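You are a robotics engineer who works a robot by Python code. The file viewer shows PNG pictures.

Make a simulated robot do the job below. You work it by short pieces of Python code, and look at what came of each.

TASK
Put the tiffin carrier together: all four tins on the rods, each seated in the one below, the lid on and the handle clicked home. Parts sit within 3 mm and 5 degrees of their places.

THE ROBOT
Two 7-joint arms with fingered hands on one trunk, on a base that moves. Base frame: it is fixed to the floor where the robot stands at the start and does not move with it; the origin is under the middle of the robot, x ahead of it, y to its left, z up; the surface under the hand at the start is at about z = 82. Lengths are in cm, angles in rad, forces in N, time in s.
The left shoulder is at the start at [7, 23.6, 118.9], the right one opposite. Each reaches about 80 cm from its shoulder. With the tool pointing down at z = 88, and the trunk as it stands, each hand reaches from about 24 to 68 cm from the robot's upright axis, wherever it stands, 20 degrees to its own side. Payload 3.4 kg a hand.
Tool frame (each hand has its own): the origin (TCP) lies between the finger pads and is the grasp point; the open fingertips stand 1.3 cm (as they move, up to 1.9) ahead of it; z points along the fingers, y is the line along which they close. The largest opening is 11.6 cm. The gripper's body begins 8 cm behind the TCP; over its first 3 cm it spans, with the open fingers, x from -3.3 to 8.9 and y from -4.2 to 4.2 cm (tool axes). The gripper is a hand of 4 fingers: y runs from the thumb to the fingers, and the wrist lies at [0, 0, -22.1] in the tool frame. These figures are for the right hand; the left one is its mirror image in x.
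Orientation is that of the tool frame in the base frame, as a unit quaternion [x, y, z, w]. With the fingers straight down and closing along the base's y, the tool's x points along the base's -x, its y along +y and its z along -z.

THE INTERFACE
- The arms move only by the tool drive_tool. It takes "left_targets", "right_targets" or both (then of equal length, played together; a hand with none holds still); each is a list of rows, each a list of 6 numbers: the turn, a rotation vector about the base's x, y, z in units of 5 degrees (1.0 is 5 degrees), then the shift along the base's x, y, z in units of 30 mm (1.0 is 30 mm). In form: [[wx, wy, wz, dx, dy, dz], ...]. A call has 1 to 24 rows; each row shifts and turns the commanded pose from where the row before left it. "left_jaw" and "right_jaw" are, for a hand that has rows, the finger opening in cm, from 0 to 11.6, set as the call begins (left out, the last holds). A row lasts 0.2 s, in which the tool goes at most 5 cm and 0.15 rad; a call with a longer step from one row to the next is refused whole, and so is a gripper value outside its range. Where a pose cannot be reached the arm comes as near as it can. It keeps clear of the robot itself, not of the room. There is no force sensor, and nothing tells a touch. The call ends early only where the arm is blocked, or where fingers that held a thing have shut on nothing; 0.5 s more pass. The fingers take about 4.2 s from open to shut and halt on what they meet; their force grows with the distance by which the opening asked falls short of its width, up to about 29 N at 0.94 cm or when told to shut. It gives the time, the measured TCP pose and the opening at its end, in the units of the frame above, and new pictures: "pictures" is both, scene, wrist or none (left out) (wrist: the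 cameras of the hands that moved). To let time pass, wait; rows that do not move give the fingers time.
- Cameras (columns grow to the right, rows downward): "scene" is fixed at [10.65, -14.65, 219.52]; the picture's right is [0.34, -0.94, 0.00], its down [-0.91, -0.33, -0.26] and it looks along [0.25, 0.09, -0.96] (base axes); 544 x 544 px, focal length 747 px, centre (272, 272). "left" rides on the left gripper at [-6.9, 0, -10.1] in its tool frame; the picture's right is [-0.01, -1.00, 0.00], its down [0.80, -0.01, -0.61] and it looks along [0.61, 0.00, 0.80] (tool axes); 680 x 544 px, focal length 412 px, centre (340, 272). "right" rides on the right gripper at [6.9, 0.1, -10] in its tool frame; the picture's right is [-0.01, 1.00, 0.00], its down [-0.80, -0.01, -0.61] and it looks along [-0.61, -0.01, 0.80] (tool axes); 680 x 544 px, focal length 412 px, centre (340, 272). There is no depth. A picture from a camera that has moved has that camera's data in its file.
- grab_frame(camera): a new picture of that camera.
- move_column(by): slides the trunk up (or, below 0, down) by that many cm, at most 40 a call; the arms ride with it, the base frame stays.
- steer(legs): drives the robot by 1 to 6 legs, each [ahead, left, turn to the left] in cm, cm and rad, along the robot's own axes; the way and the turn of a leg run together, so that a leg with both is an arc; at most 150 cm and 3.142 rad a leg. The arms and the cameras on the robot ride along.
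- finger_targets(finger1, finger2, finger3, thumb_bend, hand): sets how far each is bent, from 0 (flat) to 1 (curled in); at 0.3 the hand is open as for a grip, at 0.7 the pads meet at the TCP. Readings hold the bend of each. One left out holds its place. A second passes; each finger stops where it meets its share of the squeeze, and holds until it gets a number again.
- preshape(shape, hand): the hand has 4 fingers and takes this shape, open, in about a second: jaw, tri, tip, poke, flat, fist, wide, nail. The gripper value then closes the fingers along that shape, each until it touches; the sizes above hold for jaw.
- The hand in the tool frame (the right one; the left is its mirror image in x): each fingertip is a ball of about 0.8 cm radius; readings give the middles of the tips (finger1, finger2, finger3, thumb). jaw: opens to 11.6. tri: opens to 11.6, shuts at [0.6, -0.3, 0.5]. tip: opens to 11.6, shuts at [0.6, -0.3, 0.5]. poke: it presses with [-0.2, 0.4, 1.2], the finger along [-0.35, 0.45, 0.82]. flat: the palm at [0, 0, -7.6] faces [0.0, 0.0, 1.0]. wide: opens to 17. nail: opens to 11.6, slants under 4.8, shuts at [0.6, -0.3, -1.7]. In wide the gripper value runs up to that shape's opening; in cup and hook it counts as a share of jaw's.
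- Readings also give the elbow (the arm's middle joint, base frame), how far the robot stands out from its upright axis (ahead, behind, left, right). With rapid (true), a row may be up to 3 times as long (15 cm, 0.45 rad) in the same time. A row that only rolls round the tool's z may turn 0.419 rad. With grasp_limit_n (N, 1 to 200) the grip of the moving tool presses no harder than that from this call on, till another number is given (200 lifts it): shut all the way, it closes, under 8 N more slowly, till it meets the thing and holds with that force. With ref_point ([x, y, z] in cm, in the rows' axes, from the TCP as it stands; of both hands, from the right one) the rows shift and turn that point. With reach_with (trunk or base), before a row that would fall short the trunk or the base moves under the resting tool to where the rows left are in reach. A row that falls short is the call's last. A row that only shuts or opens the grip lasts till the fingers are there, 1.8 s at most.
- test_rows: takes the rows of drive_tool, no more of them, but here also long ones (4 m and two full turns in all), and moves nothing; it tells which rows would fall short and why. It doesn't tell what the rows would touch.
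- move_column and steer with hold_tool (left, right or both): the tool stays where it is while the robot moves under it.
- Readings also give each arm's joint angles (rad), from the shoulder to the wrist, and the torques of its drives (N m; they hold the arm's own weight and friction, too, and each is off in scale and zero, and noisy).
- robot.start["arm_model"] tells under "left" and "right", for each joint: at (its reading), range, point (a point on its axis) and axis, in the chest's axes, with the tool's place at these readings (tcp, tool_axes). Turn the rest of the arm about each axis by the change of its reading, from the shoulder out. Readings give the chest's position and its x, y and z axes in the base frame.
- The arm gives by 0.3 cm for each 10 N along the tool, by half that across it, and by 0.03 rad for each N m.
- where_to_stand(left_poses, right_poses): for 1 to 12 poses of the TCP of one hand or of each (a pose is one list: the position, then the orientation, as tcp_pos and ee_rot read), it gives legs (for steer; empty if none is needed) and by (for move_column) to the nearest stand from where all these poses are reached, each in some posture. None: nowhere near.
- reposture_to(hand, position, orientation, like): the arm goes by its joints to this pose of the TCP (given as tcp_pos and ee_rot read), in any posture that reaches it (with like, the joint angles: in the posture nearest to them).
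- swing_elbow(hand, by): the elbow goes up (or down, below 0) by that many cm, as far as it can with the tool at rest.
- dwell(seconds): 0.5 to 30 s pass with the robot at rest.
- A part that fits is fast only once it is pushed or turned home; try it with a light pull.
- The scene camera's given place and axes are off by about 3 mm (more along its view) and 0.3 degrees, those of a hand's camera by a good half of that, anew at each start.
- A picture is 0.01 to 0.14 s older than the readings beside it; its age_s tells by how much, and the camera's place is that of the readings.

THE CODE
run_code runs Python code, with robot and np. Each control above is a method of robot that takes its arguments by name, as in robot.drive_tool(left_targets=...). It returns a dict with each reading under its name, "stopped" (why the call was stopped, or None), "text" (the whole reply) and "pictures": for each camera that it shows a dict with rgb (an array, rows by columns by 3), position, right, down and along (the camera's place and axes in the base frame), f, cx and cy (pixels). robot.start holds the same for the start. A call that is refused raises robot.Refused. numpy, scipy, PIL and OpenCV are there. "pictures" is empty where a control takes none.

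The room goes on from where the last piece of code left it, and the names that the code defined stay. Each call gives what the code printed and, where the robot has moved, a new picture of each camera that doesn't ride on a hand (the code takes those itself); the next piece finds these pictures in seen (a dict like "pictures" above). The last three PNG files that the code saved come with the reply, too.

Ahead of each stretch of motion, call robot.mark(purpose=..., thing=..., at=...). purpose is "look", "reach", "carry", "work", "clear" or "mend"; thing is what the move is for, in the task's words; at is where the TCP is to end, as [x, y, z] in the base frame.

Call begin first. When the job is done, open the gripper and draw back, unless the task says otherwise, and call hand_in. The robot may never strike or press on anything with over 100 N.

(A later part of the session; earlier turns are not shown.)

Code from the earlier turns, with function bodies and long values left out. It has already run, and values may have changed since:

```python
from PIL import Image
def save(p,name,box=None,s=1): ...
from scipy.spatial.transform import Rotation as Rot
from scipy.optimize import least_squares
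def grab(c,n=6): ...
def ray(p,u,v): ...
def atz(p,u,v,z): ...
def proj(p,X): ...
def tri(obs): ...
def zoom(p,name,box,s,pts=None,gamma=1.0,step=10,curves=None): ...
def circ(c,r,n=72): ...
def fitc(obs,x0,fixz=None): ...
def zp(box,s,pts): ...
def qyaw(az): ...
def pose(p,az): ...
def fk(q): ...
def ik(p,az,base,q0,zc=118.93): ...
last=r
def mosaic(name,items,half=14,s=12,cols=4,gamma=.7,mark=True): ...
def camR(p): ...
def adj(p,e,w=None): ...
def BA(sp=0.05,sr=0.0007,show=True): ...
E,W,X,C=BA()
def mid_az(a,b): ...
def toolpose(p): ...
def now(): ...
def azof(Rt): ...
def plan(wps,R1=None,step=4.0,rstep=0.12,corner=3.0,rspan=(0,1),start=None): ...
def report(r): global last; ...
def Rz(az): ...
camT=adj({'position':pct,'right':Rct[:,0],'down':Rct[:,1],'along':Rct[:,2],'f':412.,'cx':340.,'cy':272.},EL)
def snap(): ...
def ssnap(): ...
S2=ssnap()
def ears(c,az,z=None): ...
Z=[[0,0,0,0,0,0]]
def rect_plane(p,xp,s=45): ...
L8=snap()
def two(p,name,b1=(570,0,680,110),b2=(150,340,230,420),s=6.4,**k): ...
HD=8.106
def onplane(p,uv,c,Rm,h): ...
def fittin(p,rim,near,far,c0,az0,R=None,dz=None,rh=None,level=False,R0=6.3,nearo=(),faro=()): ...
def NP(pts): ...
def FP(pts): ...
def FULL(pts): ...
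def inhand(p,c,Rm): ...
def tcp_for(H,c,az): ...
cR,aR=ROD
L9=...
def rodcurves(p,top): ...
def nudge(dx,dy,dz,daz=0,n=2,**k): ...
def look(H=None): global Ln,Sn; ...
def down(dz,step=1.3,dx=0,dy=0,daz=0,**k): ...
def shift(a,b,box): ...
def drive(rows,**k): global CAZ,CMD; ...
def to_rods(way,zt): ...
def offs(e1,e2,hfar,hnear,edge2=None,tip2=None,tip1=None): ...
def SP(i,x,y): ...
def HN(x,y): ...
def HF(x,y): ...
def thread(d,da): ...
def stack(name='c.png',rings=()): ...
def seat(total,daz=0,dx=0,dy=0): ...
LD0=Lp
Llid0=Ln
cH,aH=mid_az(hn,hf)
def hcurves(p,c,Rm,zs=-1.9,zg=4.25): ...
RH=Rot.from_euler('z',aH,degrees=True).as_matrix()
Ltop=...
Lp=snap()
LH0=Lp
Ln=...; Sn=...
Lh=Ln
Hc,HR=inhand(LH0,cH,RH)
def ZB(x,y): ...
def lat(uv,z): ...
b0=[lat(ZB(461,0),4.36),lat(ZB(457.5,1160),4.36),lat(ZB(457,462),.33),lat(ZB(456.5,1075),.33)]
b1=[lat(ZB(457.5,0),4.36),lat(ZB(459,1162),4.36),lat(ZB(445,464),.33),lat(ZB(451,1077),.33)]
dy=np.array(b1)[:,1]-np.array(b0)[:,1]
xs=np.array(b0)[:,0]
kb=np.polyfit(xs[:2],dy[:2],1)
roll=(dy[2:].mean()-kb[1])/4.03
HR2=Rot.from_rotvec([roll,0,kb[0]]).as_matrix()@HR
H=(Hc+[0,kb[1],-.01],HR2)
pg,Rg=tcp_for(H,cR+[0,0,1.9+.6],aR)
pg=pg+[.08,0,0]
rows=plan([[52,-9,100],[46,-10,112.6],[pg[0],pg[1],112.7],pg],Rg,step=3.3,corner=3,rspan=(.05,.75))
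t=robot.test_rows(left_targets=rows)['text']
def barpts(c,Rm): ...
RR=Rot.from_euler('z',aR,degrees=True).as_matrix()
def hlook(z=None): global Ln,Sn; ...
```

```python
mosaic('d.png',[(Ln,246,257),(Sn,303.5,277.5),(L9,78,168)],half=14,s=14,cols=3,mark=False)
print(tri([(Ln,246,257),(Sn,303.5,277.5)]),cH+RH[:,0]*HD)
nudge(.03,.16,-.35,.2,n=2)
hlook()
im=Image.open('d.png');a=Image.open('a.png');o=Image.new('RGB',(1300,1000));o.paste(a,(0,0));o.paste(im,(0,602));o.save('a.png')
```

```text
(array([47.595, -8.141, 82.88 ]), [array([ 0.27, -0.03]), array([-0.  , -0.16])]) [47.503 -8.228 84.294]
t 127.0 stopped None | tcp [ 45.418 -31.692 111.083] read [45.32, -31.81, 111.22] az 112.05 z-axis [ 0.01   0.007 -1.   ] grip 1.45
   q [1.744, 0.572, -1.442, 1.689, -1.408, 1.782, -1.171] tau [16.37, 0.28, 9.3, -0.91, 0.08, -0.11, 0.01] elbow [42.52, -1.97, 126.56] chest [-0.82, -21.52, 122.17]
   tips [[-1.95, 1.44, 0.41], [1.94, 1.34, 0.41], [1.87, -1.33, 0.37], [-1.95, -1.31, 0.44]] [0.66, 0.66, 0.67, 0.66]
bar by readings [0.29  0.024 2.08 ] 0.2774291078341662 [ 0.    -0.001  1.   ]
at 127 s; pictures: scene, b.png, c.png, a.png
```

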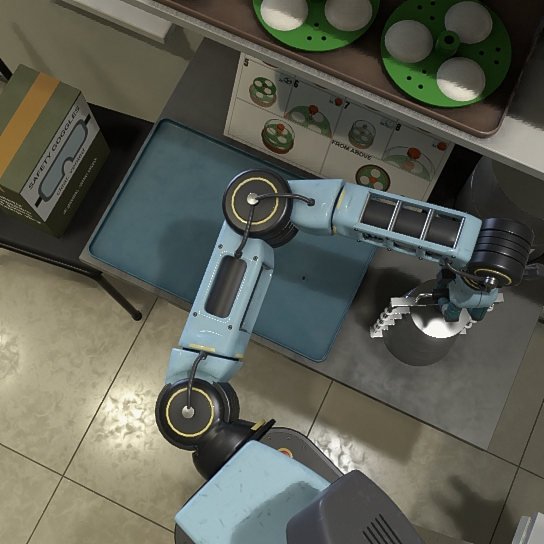

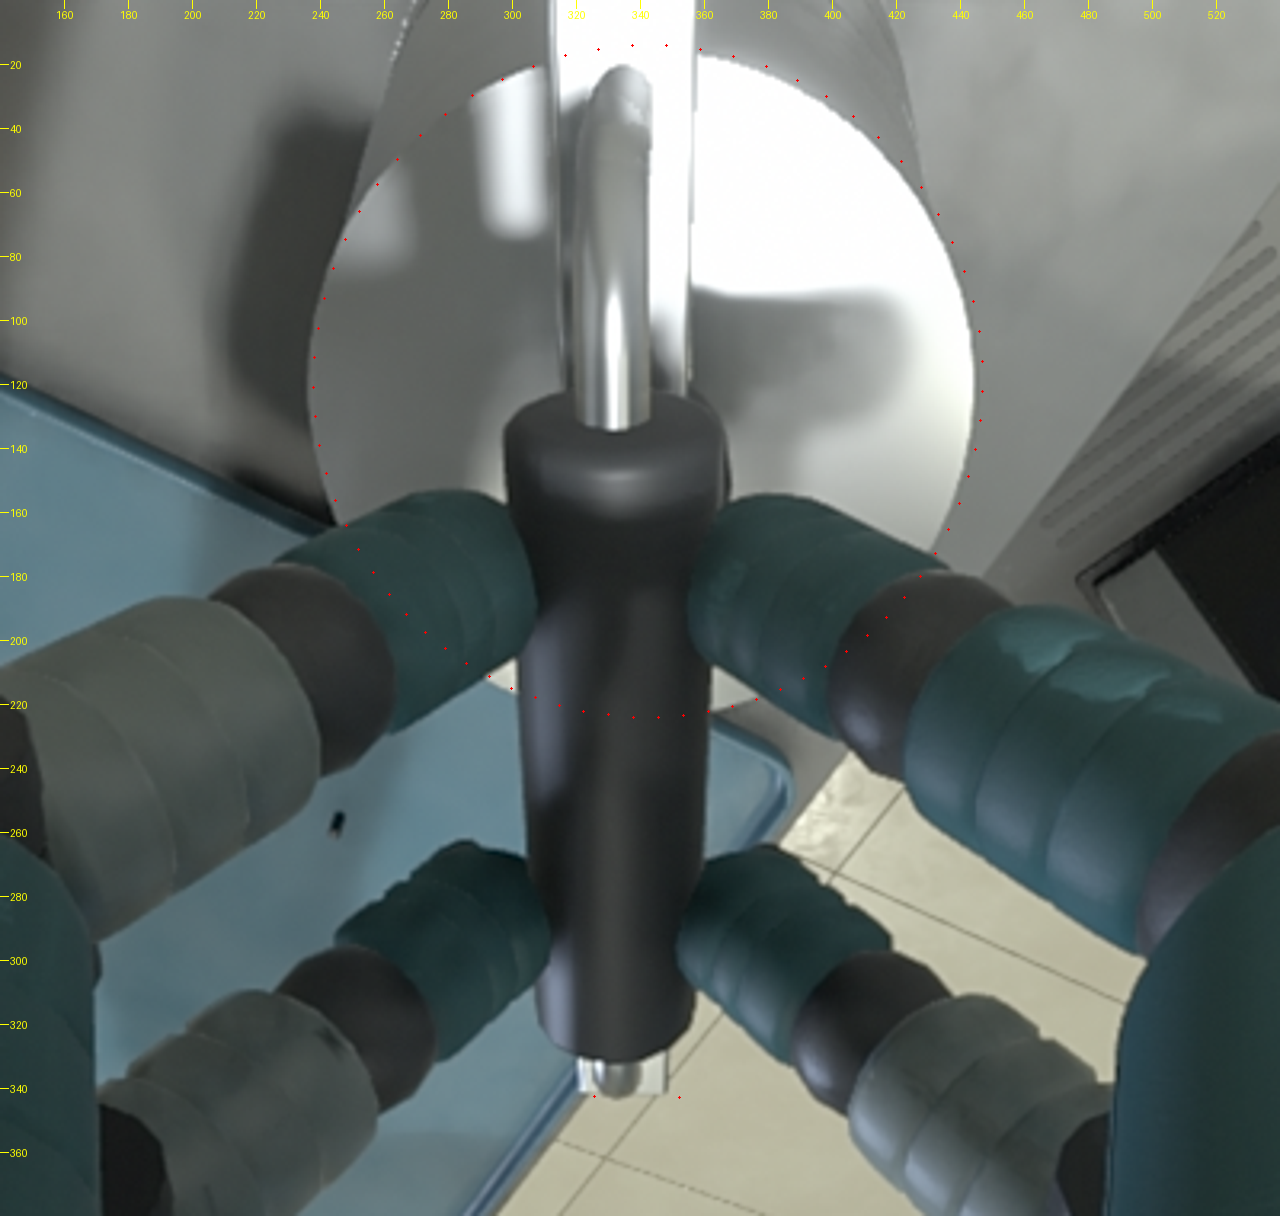

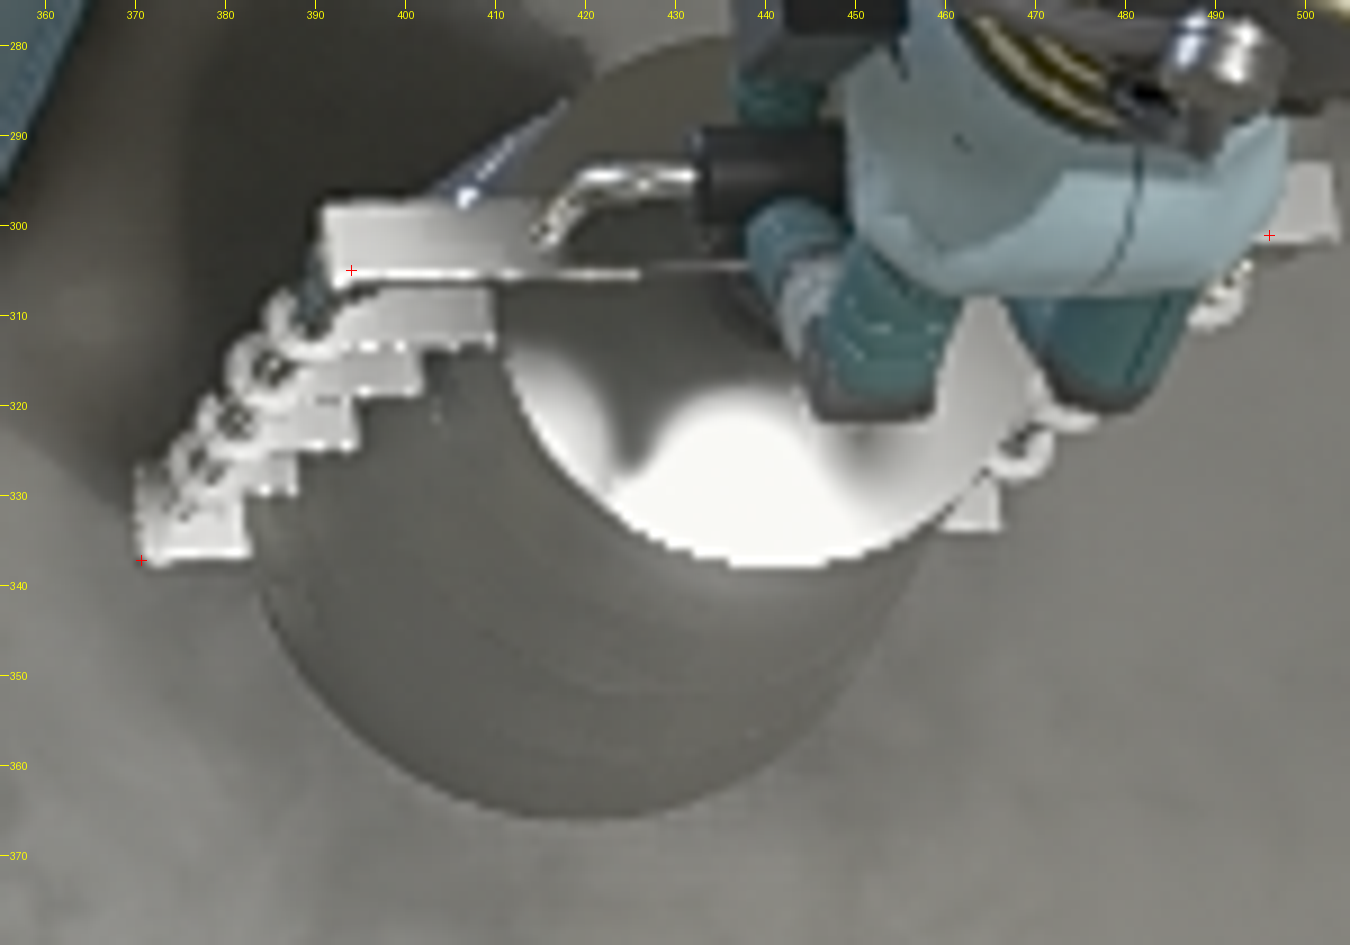

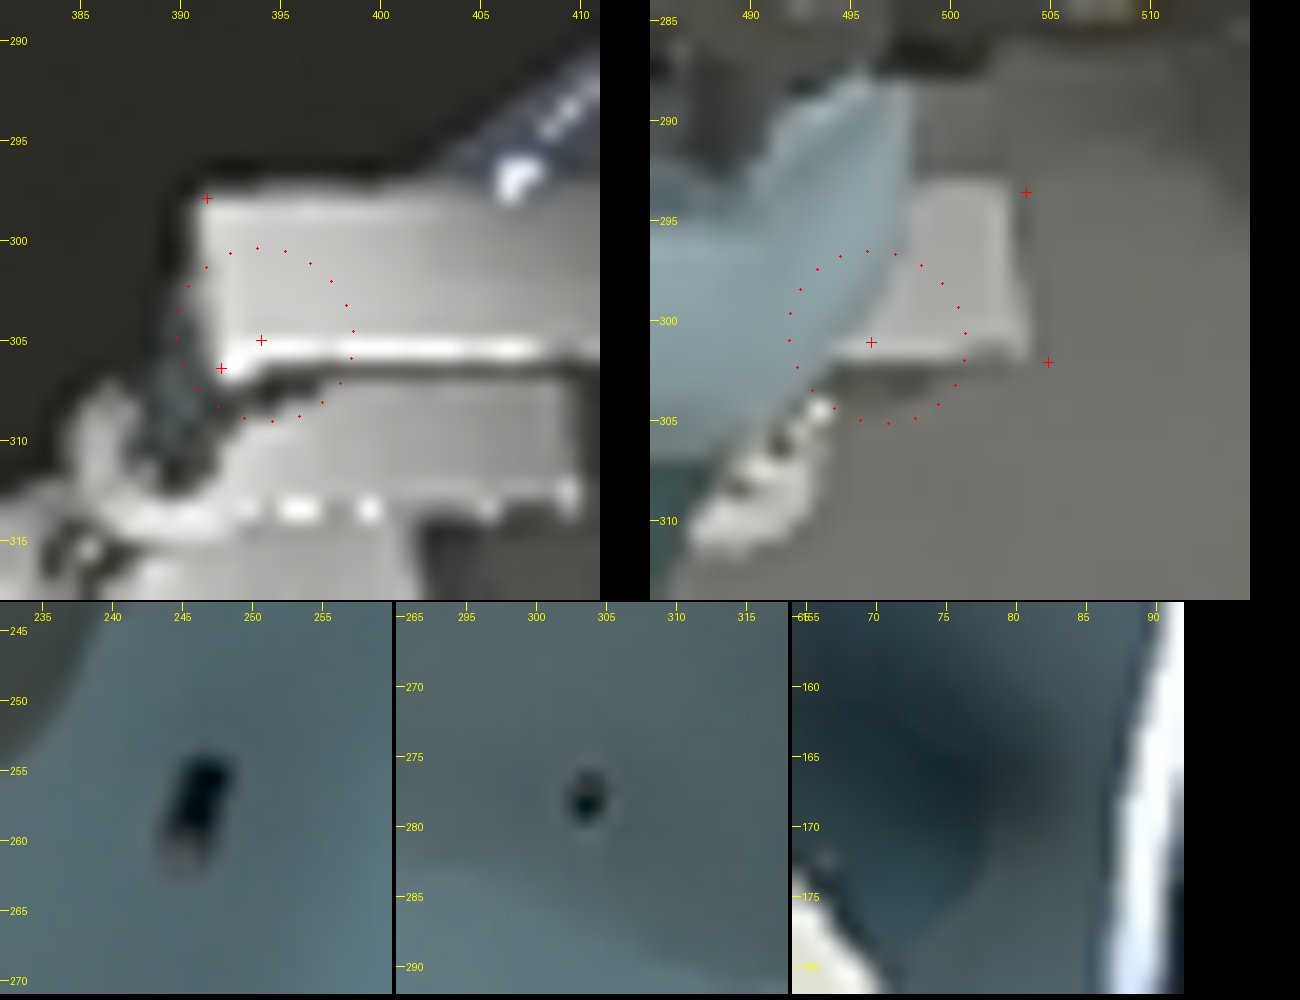

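```python
Lp=Ln
drive([[0,0,0,-.01,-.018,-.04],[0,0,0,0,0,-.08],[0,0,0,0,0,-.1],[0,0,0,0,0,-.1]])
hlook();print(shift(Lp,Ln,(315,13,355,60)),shift(Lp,Ln,(315,315,352,345)))
```

```text
t 128.2 stopped None | tcp [ 45.39  -31.722 110.071] read [45.31, -31.89, 110.06] az 111.96 z-axis [ 0.008  0.008 -1.   ] grip 1.46
   q [1.728, 0.576, -1.45, 1.7, -1.422, 1.765, -1.169] tau [16.29, 0.36, 9.55, -0.86, -0.12, -0.02, 0.06] elbow [42.47, -2.02, 126.26] chest [-0.83, -21.53, 122.17]
   tips [[-1.95, 1.44, 0.41], [1.94, 1.34, 0.41], [1.87, -1.33, 0.37], [-1.95, -1.31, 0.44]] [0.66, 0.66, 0.67, 0.66]
bar by readings [ 0.255 -0.004  1.068] 0.1842539922547246 [ 0.002 -0.001  1.   ]
(1, -1, 1.0) (0, 0, 0.98)
at 128 s; pictures: scene, a.png, b.png, c.png
```

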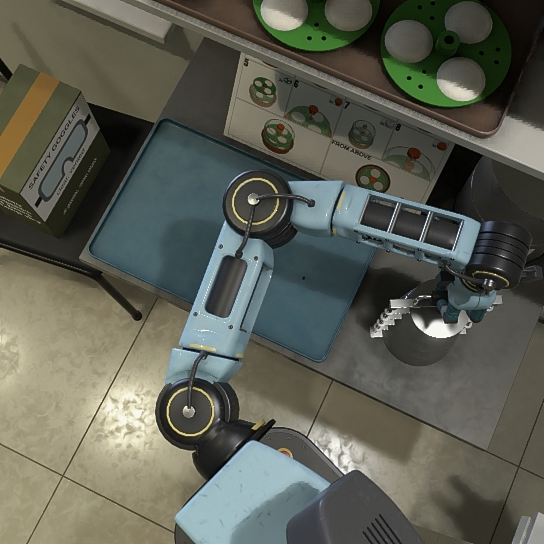

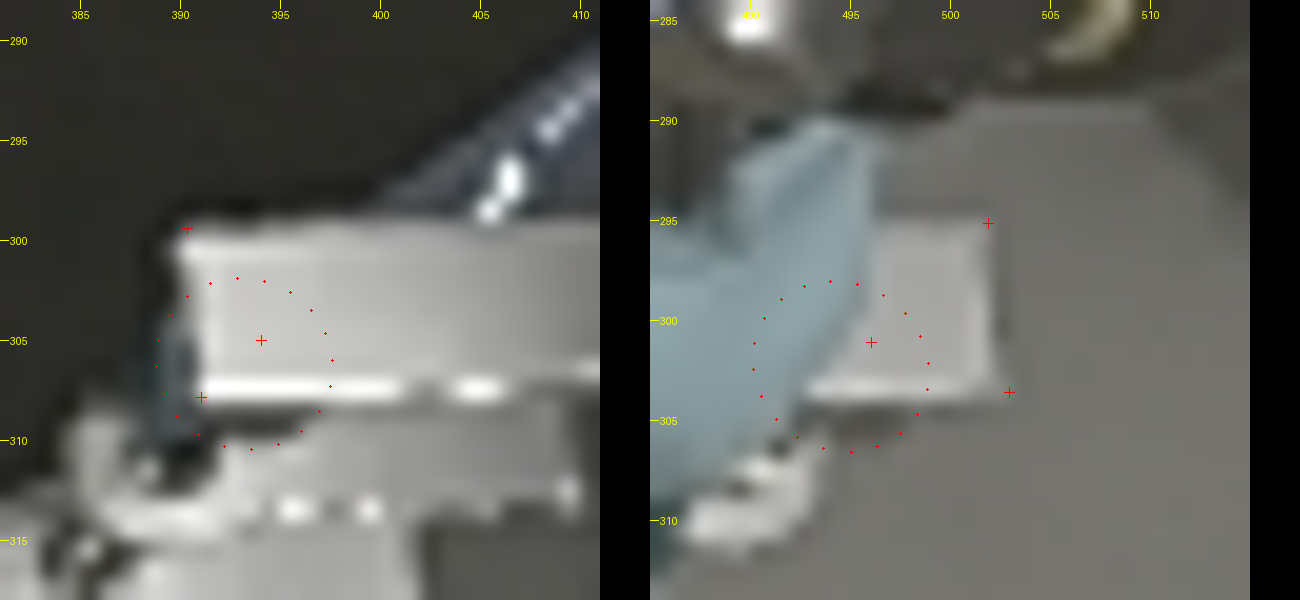

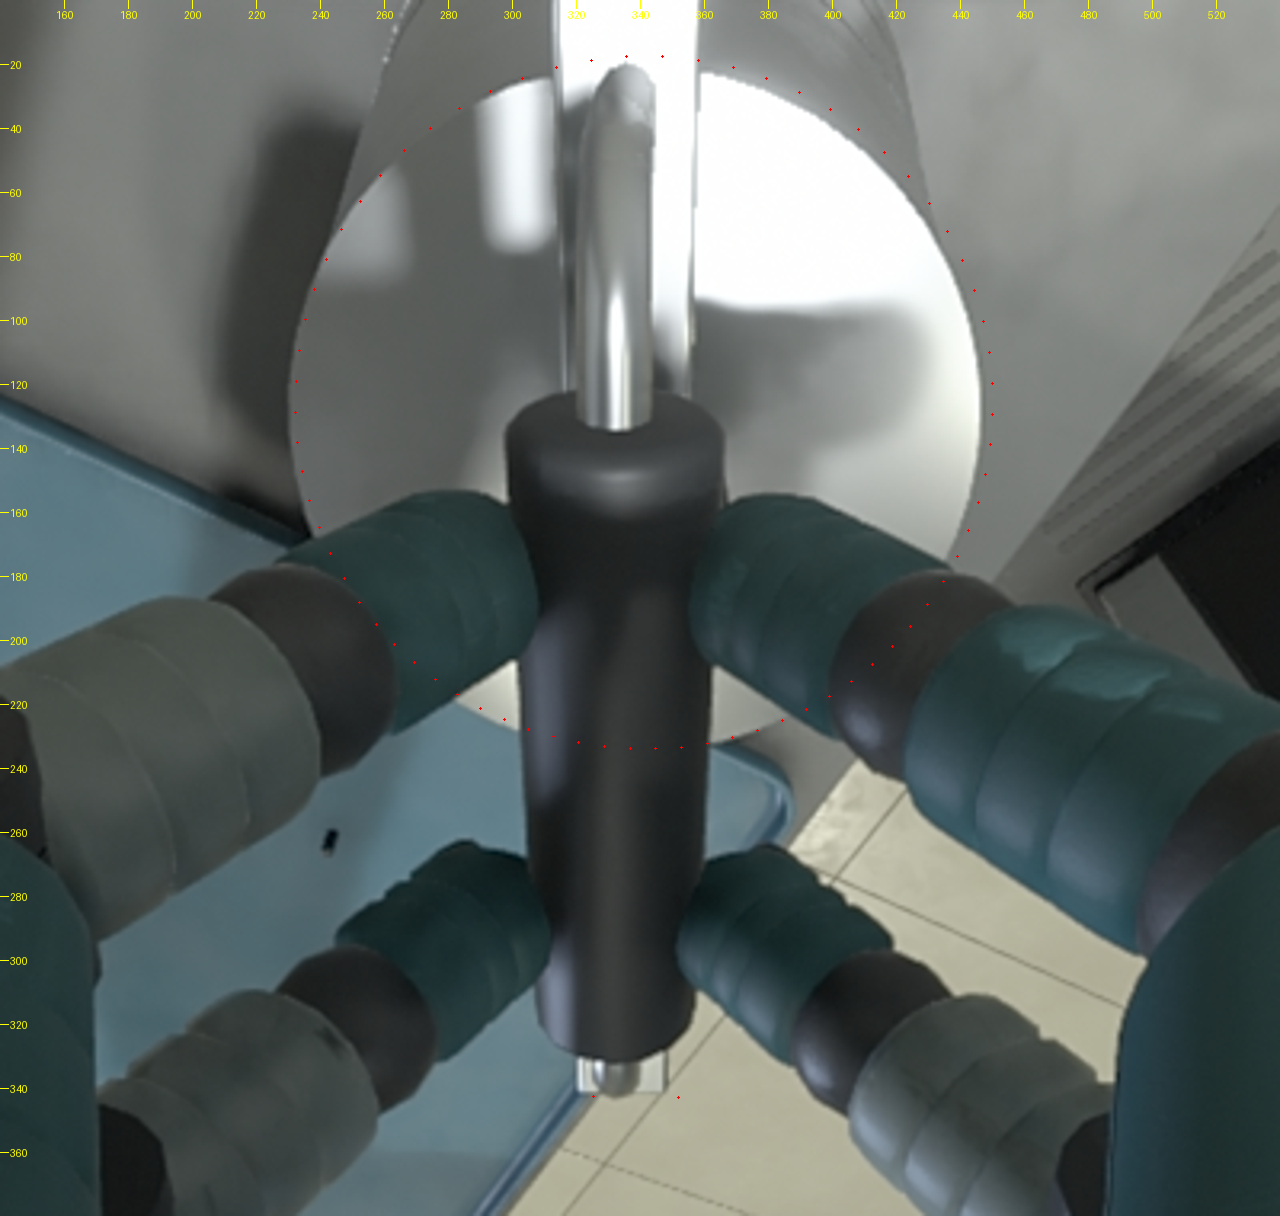

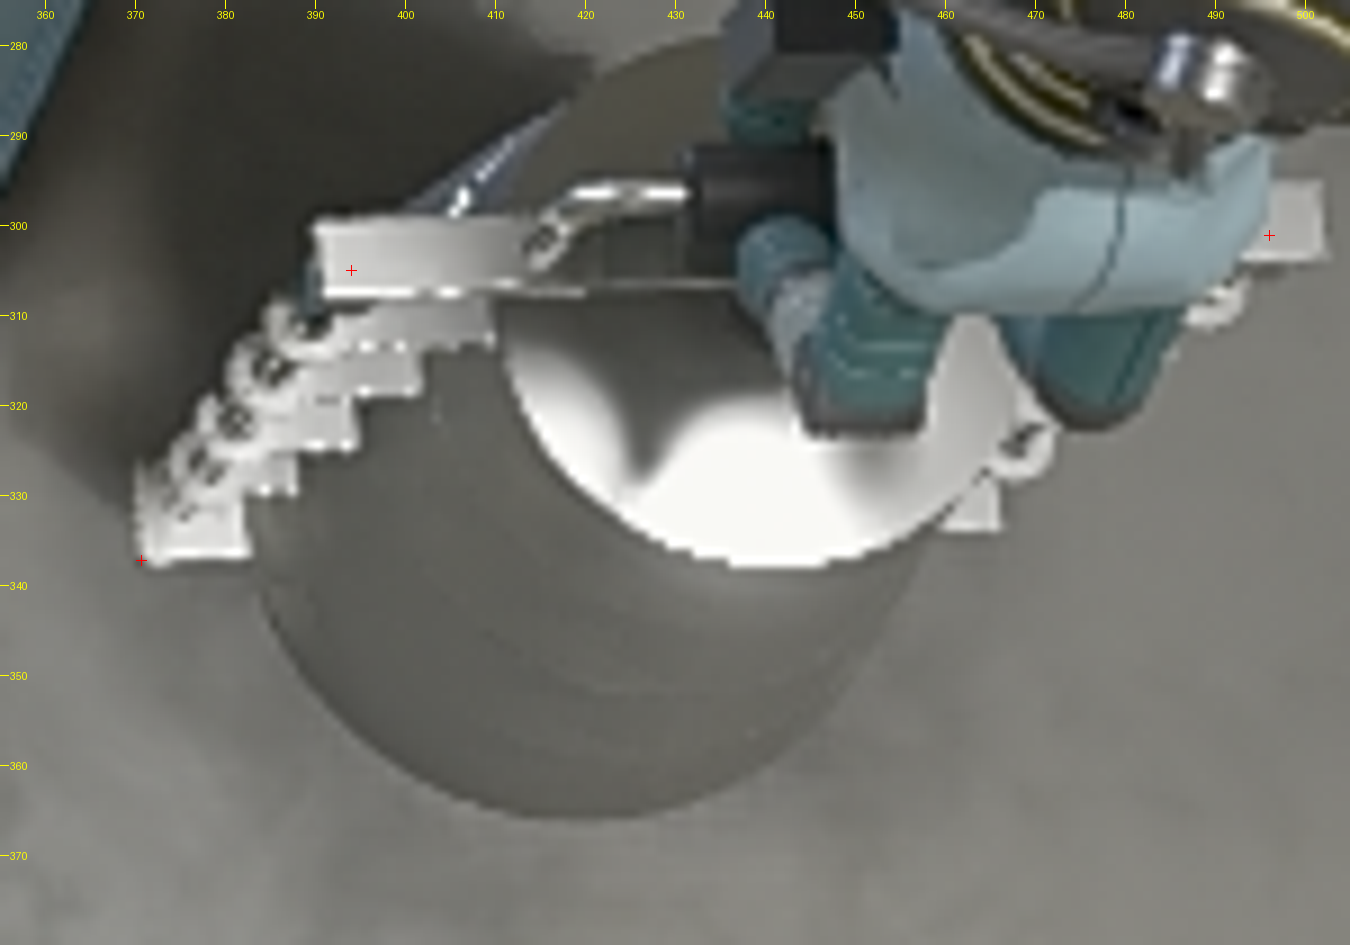

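```python
from scipy.ndimage import map_coordinates, gaussian_filter
def lidfit(p,z0):
    # lid rim in the tool frame, from its edges against the table
    g=gaussian_filter(p['rgb'].mean(2),.8);x=np.array([0.15,0.,z0])
    n=p['tR'].T@[0,0,1.];ex=np.cross([0,1,0],-n);ey=np.cross(-n,ex)
    ang=np.radians(np.r_[np.arange(-165,-78,3),np.arange(80,112,3),np.arange(150,165,3),np.arange(24,34,2)])
    for it,w in enumerate((12,4,3)):
        Pq=lambda x,r_=4.97: proj(camT,x+r_*(np.outer(np.cos(ang),ex)+np.outer(np.sin(ang),ey)))
        uv=Pq(x);nn=Pq(x,5.1)-uv;nn/=np.linalg.norm(nn,axis=1)[:,None]
        s=np.arange(-w,w+.01,.25);ed=[]
        for a,b in zip(uv,nn):
            pr=map_coordinates(g,[a[1]+s*b[1]-.5,a[0]+s*b[0]-.5],order=1,mode='nearest');ed.append(a+b*s[np.argmin(np.gradient(pr))])
        r=least_squares(lambda x:((Pq(x)-ed)*nn).sum(1),x,loss='cauchy',f_scale=.5);x=r.x
    return x,np.median(np.abs(r.fun))
print(lidfit(Lp,9.7),lidfit(Ln,8.7))
robot.mark(purpose="work",thing="handle",at=[45.3,-31.7,109.2])
Lp=Ln;Lin=Ln
drive([[0,0,0,0,0,-.12],[0,0,0,0,0,-.12],[0,0,0,0,0,-.12]],left_jaw=0.0,grasp_limit_n=200)
hlook();print(shift(Lp,Ln,(315,13,355,60)),shift(Lp,Ln,(315,315,352,345)),lidfit(Ln,7.9))
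```

```text
(array([ 0.076, -0.106,  9.732]), np.float64(0.18252922541385136)) (array([ 0.142, -0.015,  8.751]), np.float64(0.1696691311503272))
t 129.0 stopped None | tcp [ 45.27  -31.771 109.433] read [45.23, -31.74, 109.53] az 112.04 z-axis [ 0.013  0.005 -1.   ] grip 1.43
   q [1.716, 0.579, -1.456, 1.71, -1.436, 1.751, -1.166] tau [11.5, 0.31, 6.06, -0.59, 0.45, 0.1, -0.01] elbow [42.75, -2.09, 126.13] chest [-0.93, -21.53, 122.23]
   tips [[-1.95, 1.44, 0.41], [1.94, 1.34, 0.41], [1.87, -1.33, 0.37], [-1.95, -1.31, 0.44]] [0.67, 0.66, 0.67, 0.66]
bar by readings [ 0.155 -0.063  0.43 ] 0.2649399084970412 [-0.003  0.001  1.   ]
(0, 0, 0.99) (0, 1, 0.98) (array([0.161, 0.006, 8.096]), np.float64(0.23422203806140776))
at 129 s; pictures: scene, a.png, b.png, c.png
```

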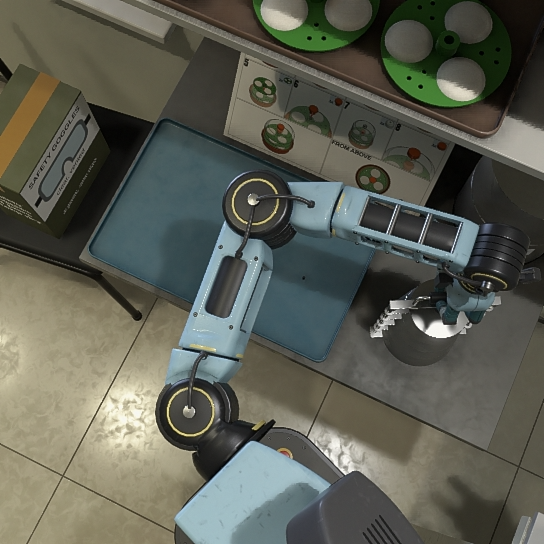

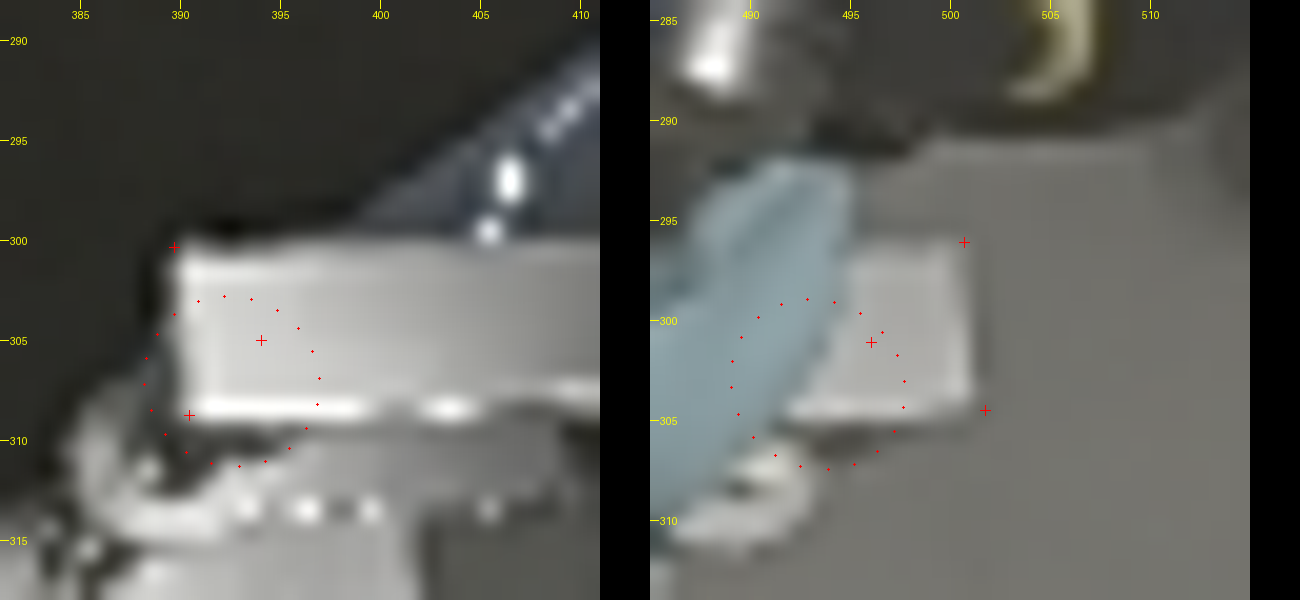

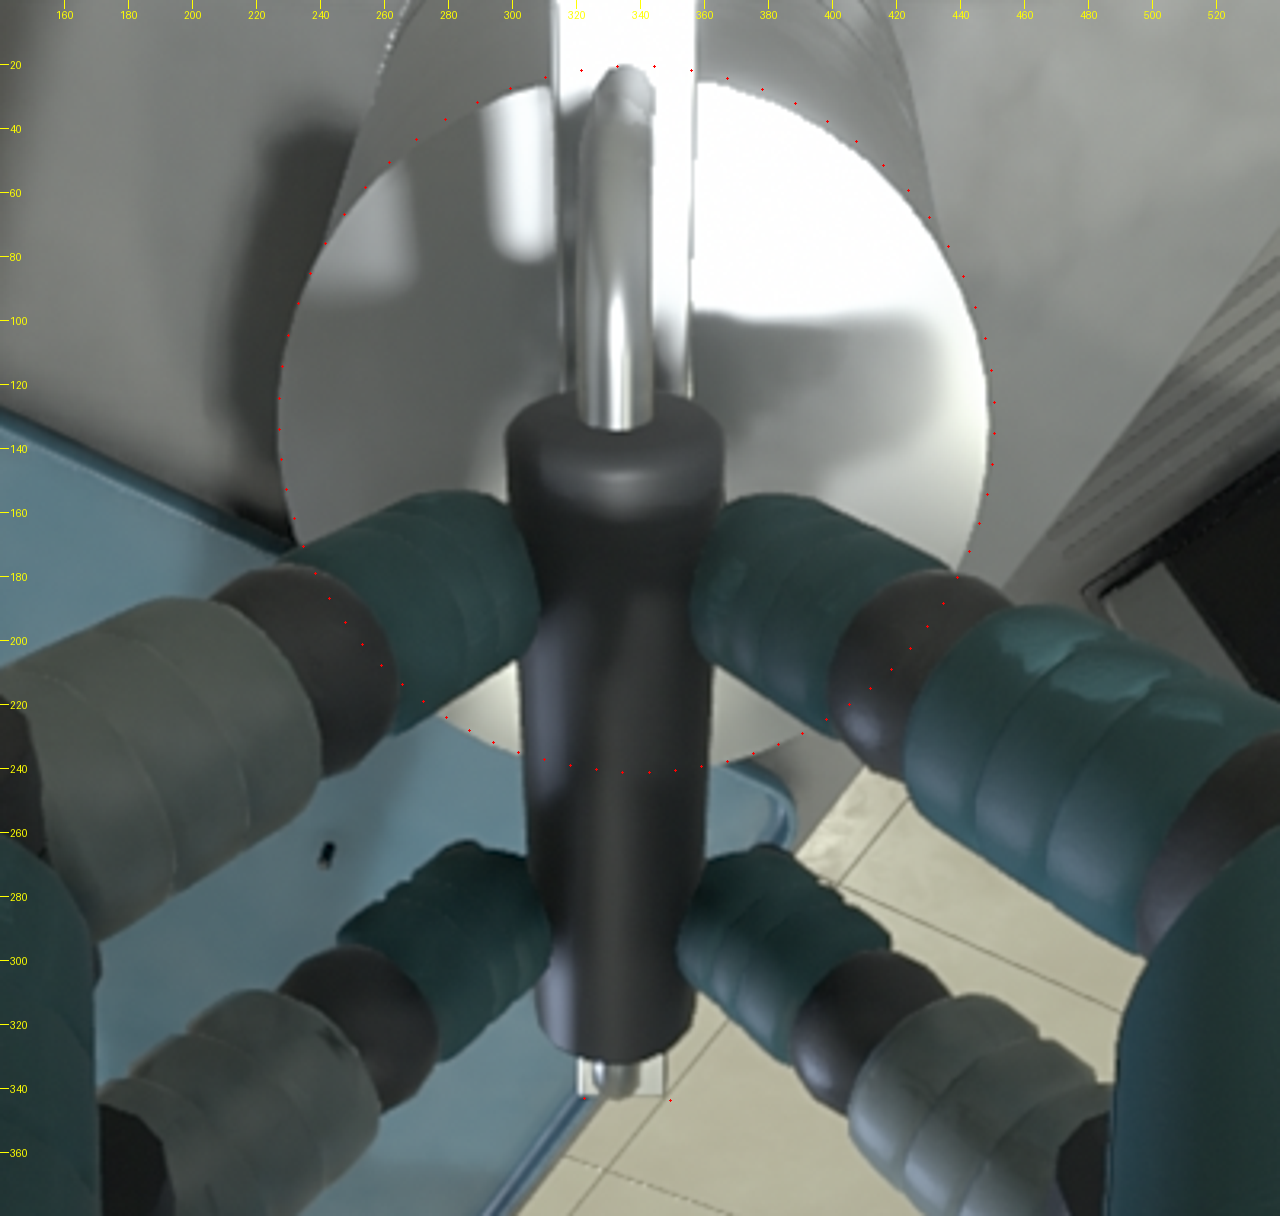

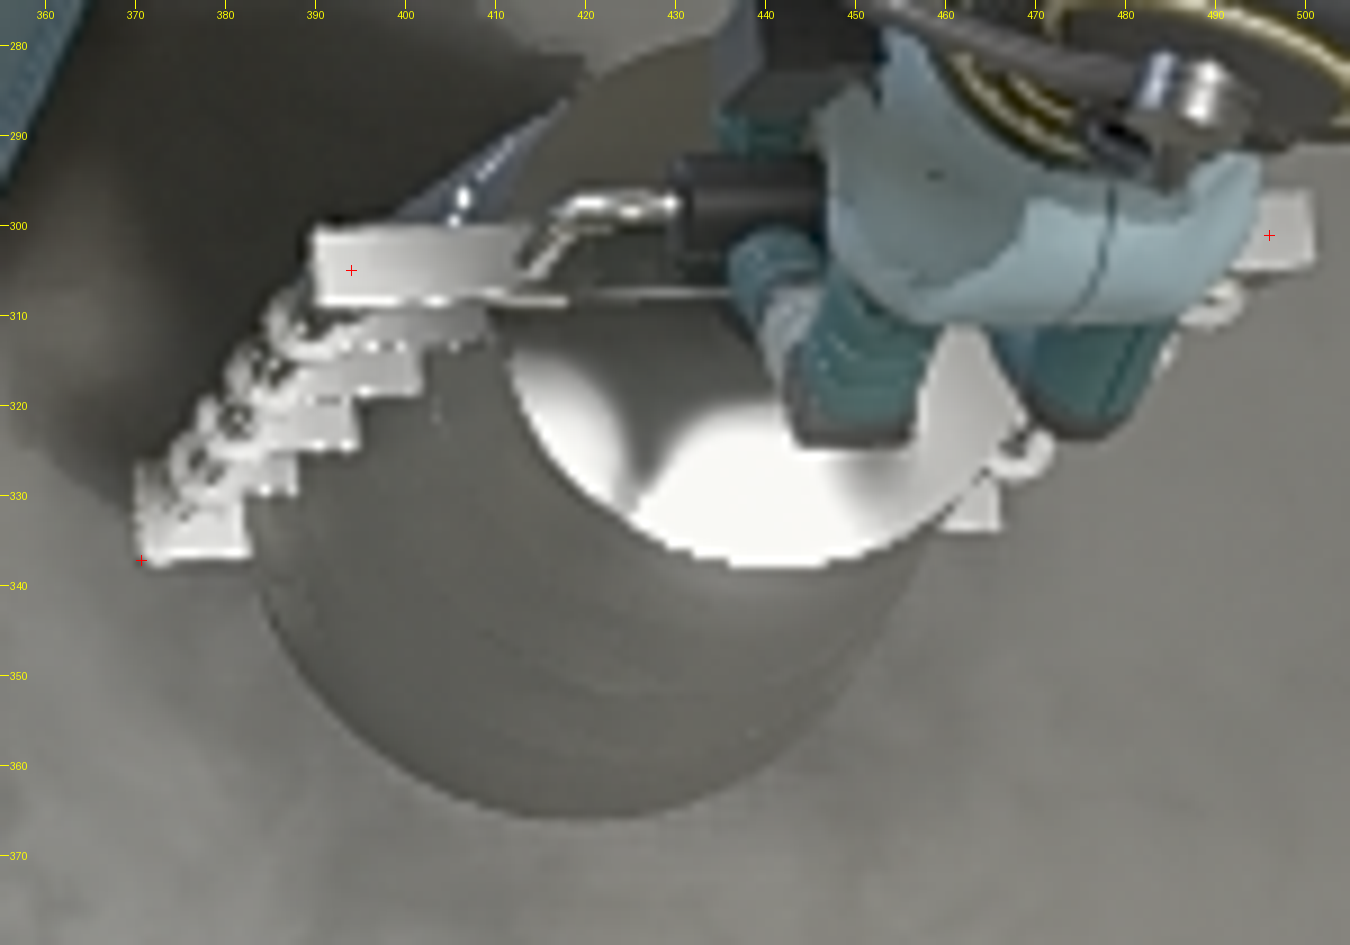

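```python
def pcheck():
    global Ln
    Ln=snap();print('slip',shift(Lin,Ln,(315,13,355,60)),shift(Lin,Ln,(300,120,362,160)),shift(Lin,Ln,(315,315,352,345)),'lid',lidfit(Ln,7.95))
drive([[0,0,0,0,0,-.07],[0,0,0,0,0,-.07]]);pcheck()
```

```text
t 129.7 stopped None | tcp [ 45.272 -31.776 109.41 ] read [45.23, -31.74, 109.5] az 112.06 z-axis [ 0.014  0.004 -1.   ] grip 1.43
   q [1.714, 0.578, -1.457, 1.707, -1.44, 1.749, -1.169] tau [7.05, -0.74, 1.95, -0.91, 0.44, -0.11, 0.02] elbow [42.66, -2.08, 126.03] chest [-0.93, -21.53, 122.18]
   tips [[-1.89, 1.33, 0.34], [1.94, 1.34, 0.41], [1.87, -1.33, 0.37], [-1.95, -1.31, 0.44]] [0.67, 0.67, 0.67, 0.66]
slip (0, 1, 0.99) (0, 0, 0.98) (0, 1, 0.98) lid (array([0.173, 0.004, 8.068]), np.float64(0.22657411531404914))
at 130 s; pictures: scene
```

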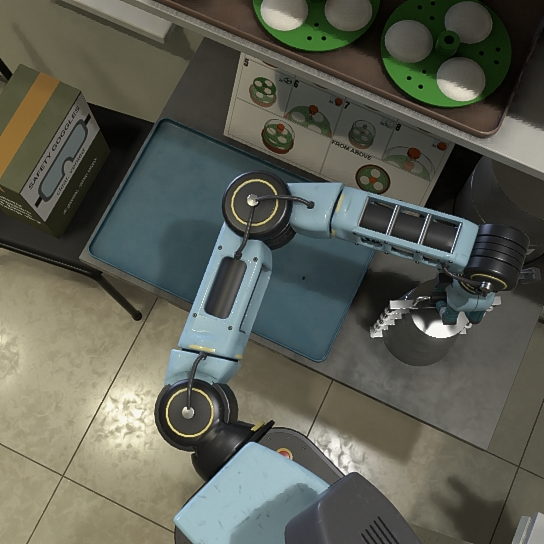

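```python
ims=[]
for p in (C['R0'],C['L1'],Ltop,C['L0'],S2):
    u,v=proj(p,cH-[0,0,1.2]);h=12 if p is S2 else 24;b=(int(u)-h,int(v)-h,int(u)+h,int(v)+h)
    edge=[proj(p,np.array([[x_,s*.69,0] for x_ in np.arange(-3,3,.25)])@RH.T+cH) for s in (1,-1)]
    ims.append((zoom(p,None,b,144/h,gamma=.5,curves=edge+[proj(p,circ(cH-[0,0,1.4],1.0,24))]),zoom(p,None,b,144/h,gamma=.5)))
o=Image.new('RGB',(1450,580))
for i,(a,b) in enumerate(ims): o.paste(a,(i*290,0));o.paste(b,(i*290,290))
o.save('a.png')
zoom(LD0,'b.png',(480,0,680,200),4,gamma=.6)
zoom(L8,'c.png',(0,0,680,100),2,gamma=.6)
```

```text
at 130 s; pictures: a.png, b.png, c.png
```

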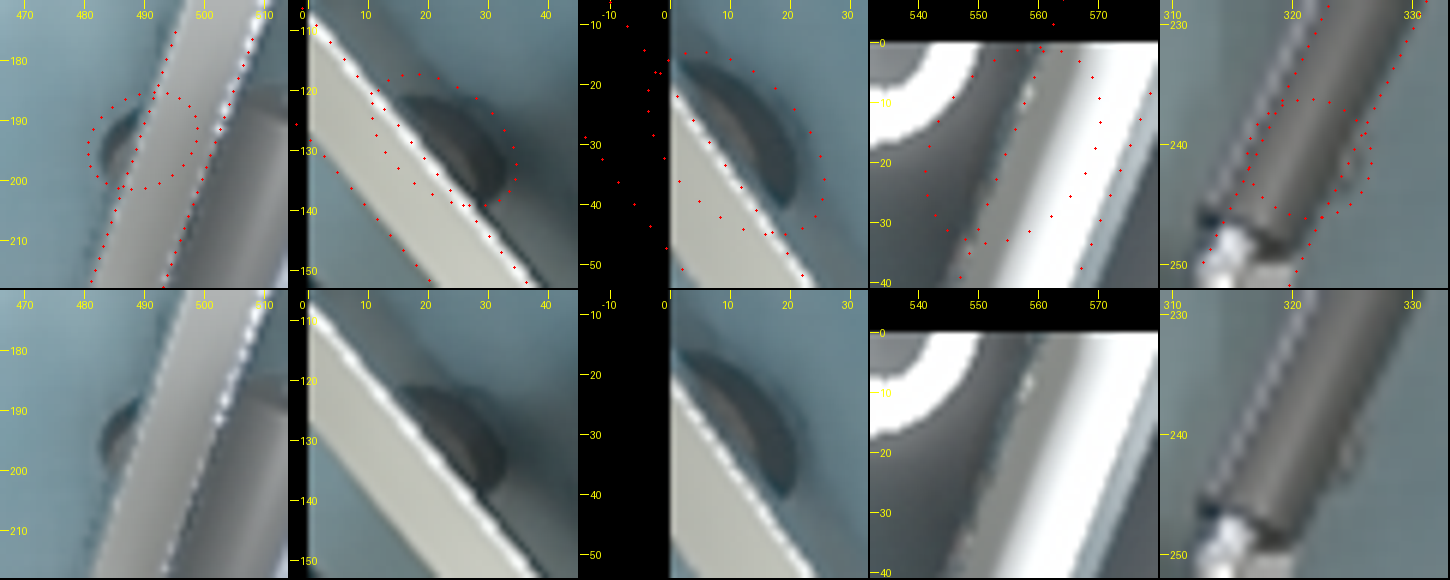

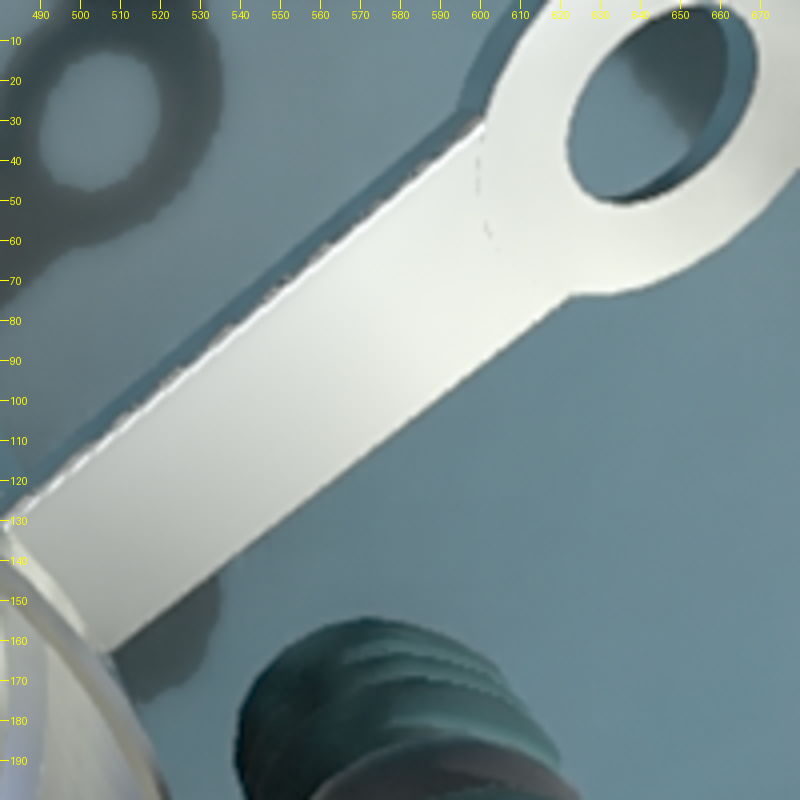

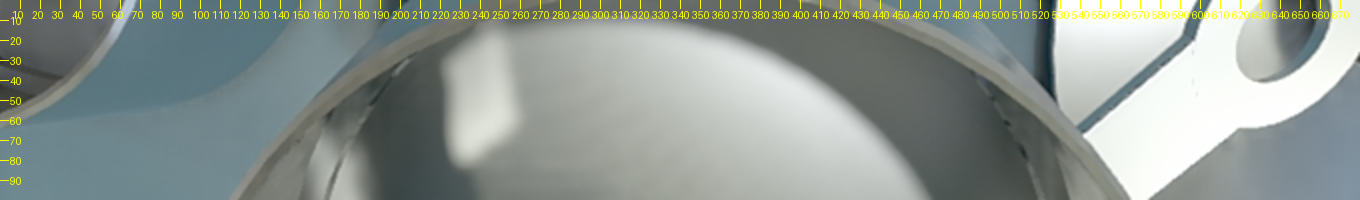

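```python
pR=[(470+(x-25)/6,180+(y-60)/6) for x,y in [(138,108),(115,122),(101,150),(102,170),(110,185)]]
pL=[((x-308)/6-.5,110+(y-30)/6+.3) for x,y in [(400,96),(440,97),(480,122),(503,160),(503,185)]]
pT=[((x-670)/6,10+(y-24)/6) for x,y in [(680,62),(715,63),(760,98),(790,150),(796,188)]]
def f(x):
    o=[]
    for i,(p,pts) in enumerate([(C['R0'],pR),(C['L1'],pL),(Ltop,pT)]):
        Q=onplane(p,pts,cH,RH,-x[0]);o+=list((np.hypot(Q[:,0]-x[2+i],Q[:,1])-x[1])/.04);o.append(x[2+i]/.1)
    return o
r=least_squares(f,[1.2,.9,0,0,0]);print(r.x,np.sqrt(np.diag(np.linalg.inv(r.jac.T@r.jac))),np.round(r.fun,1))
zoom(Llid0,'a.png',(270,110,410,245),7,gamma=.5,curves=[proj(camT,circ([-1.9,0,.03],1.25,48))])
print(fitc([(dict(camT),FULL([(343,240),(362,125),(430,5),(365,345),(435,460),(670,561),(790,542),(900,474),(985,340),(1005,230),(975,100),(910,3)]))],[-1.9,0,2.3,4.97]))
```

```text
[ 1.135  0.881 -0.009  0.083 -0.077] [0.05  0.024 0.034 0.025 0.027] [ 0.4  0.6 -0.5 -0.2  1.  -0.1 -0.7 -0.   0.3 -0.1 -0.4  0.8 -0.7  1.
 -0.  -0.7  0.  -0.8]
(array([ -6.928,   0.015, -10.059,   0.   ]), np.float64(3.521186642387296e-09))
at 130 s; pictures: a.png
```

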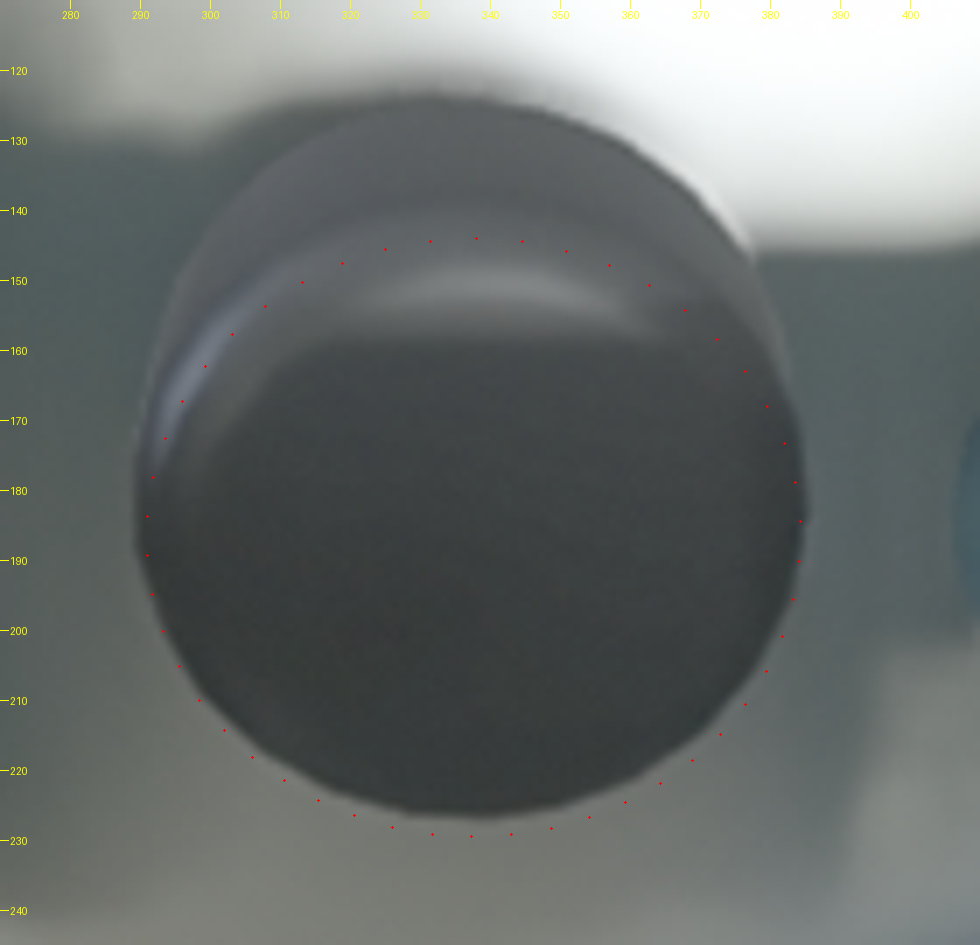

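```python
drive([[0,0,0,0,0,-.08],[0,0,0,0,0,-.08]]);pcheck()
```

```text
t 130.3 stopped None | tcp [ 45.352 -31.819 109.418] read [45.19, -31.9, 109.38] az 112.06 z-axis [ 0.018  0.004 -1.   ] grip 1.47
   q [1.71, 0.578, -1.457, 1.707, -1.445, 1.747, -1.169] tau [0.29, -1.04, -2.68, 0.38, 1.08, 0.08, 0.09] elbow [42.66, -2.26, 125.93] chest [-1.17, -21.3, 122.25]
   tips [[-1.84, 1.41, 0.32], [1.94, 1.34, 0.41], [1.9, -1.33, 0.25], [-1.82, -1.2, 0.39]] [0.66, 0.66, 0.67, 0.66]
slip (-1, 2, 0.99) (-1, 1, 0.98) (0, 2, 0.96) lid (array([0.196, 0.01 , 8.025]), np.float64(0.2081235650640631))
at 130 s; pictures: scene
```

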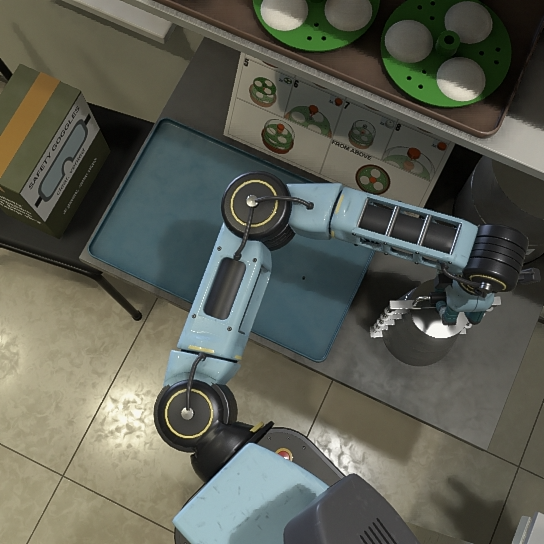

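```python
drive([[0,0,0,0,0,.2],[0,0,0,0,0,.2],[0,0,0,0,0,.08],[0,0,0,0,0,.06]]);pcheck()
hlook(z=105.08)
```

```text
t 131.3 stopped None | tcp [ 45.214 -31.712 109.418] read [45.27, -31.87, 109.52] az 112.01 z-axis [ 0.01   0.008 -1.   ] grip 1.42
   q [1.716, 0.578, -1.452, 1.709, -1.433, 1.756, -1.166] tau [20.18, 1.06, 11.67, -1.6, -0.24, 0.21, 0.1] elbow [42.68, -1.66, 125.9] chest [-0.77, -21.5, 122.12]
   tips [[-1.84, 1.41, 0.32], [1.94, 1.34, 0.41], [1.9, -1.33, 0.25], [-1.92, -1.31, 0.44]] [0.66, 0.66, 0.67, 0.66]
slip (-1, 0, 0.99) (0, 0, 0.99) (0, 0, 0.99) lid (array([0.143, 0.028, 8.115]), np.float64(0.15493113829937621))
bar by readings [0.087 0.008 0.415] 0.23888435135110342 [ 0.    -0.001  1.   ]
at 131 s; pictures: scene, a.png, b.png, c.png
```

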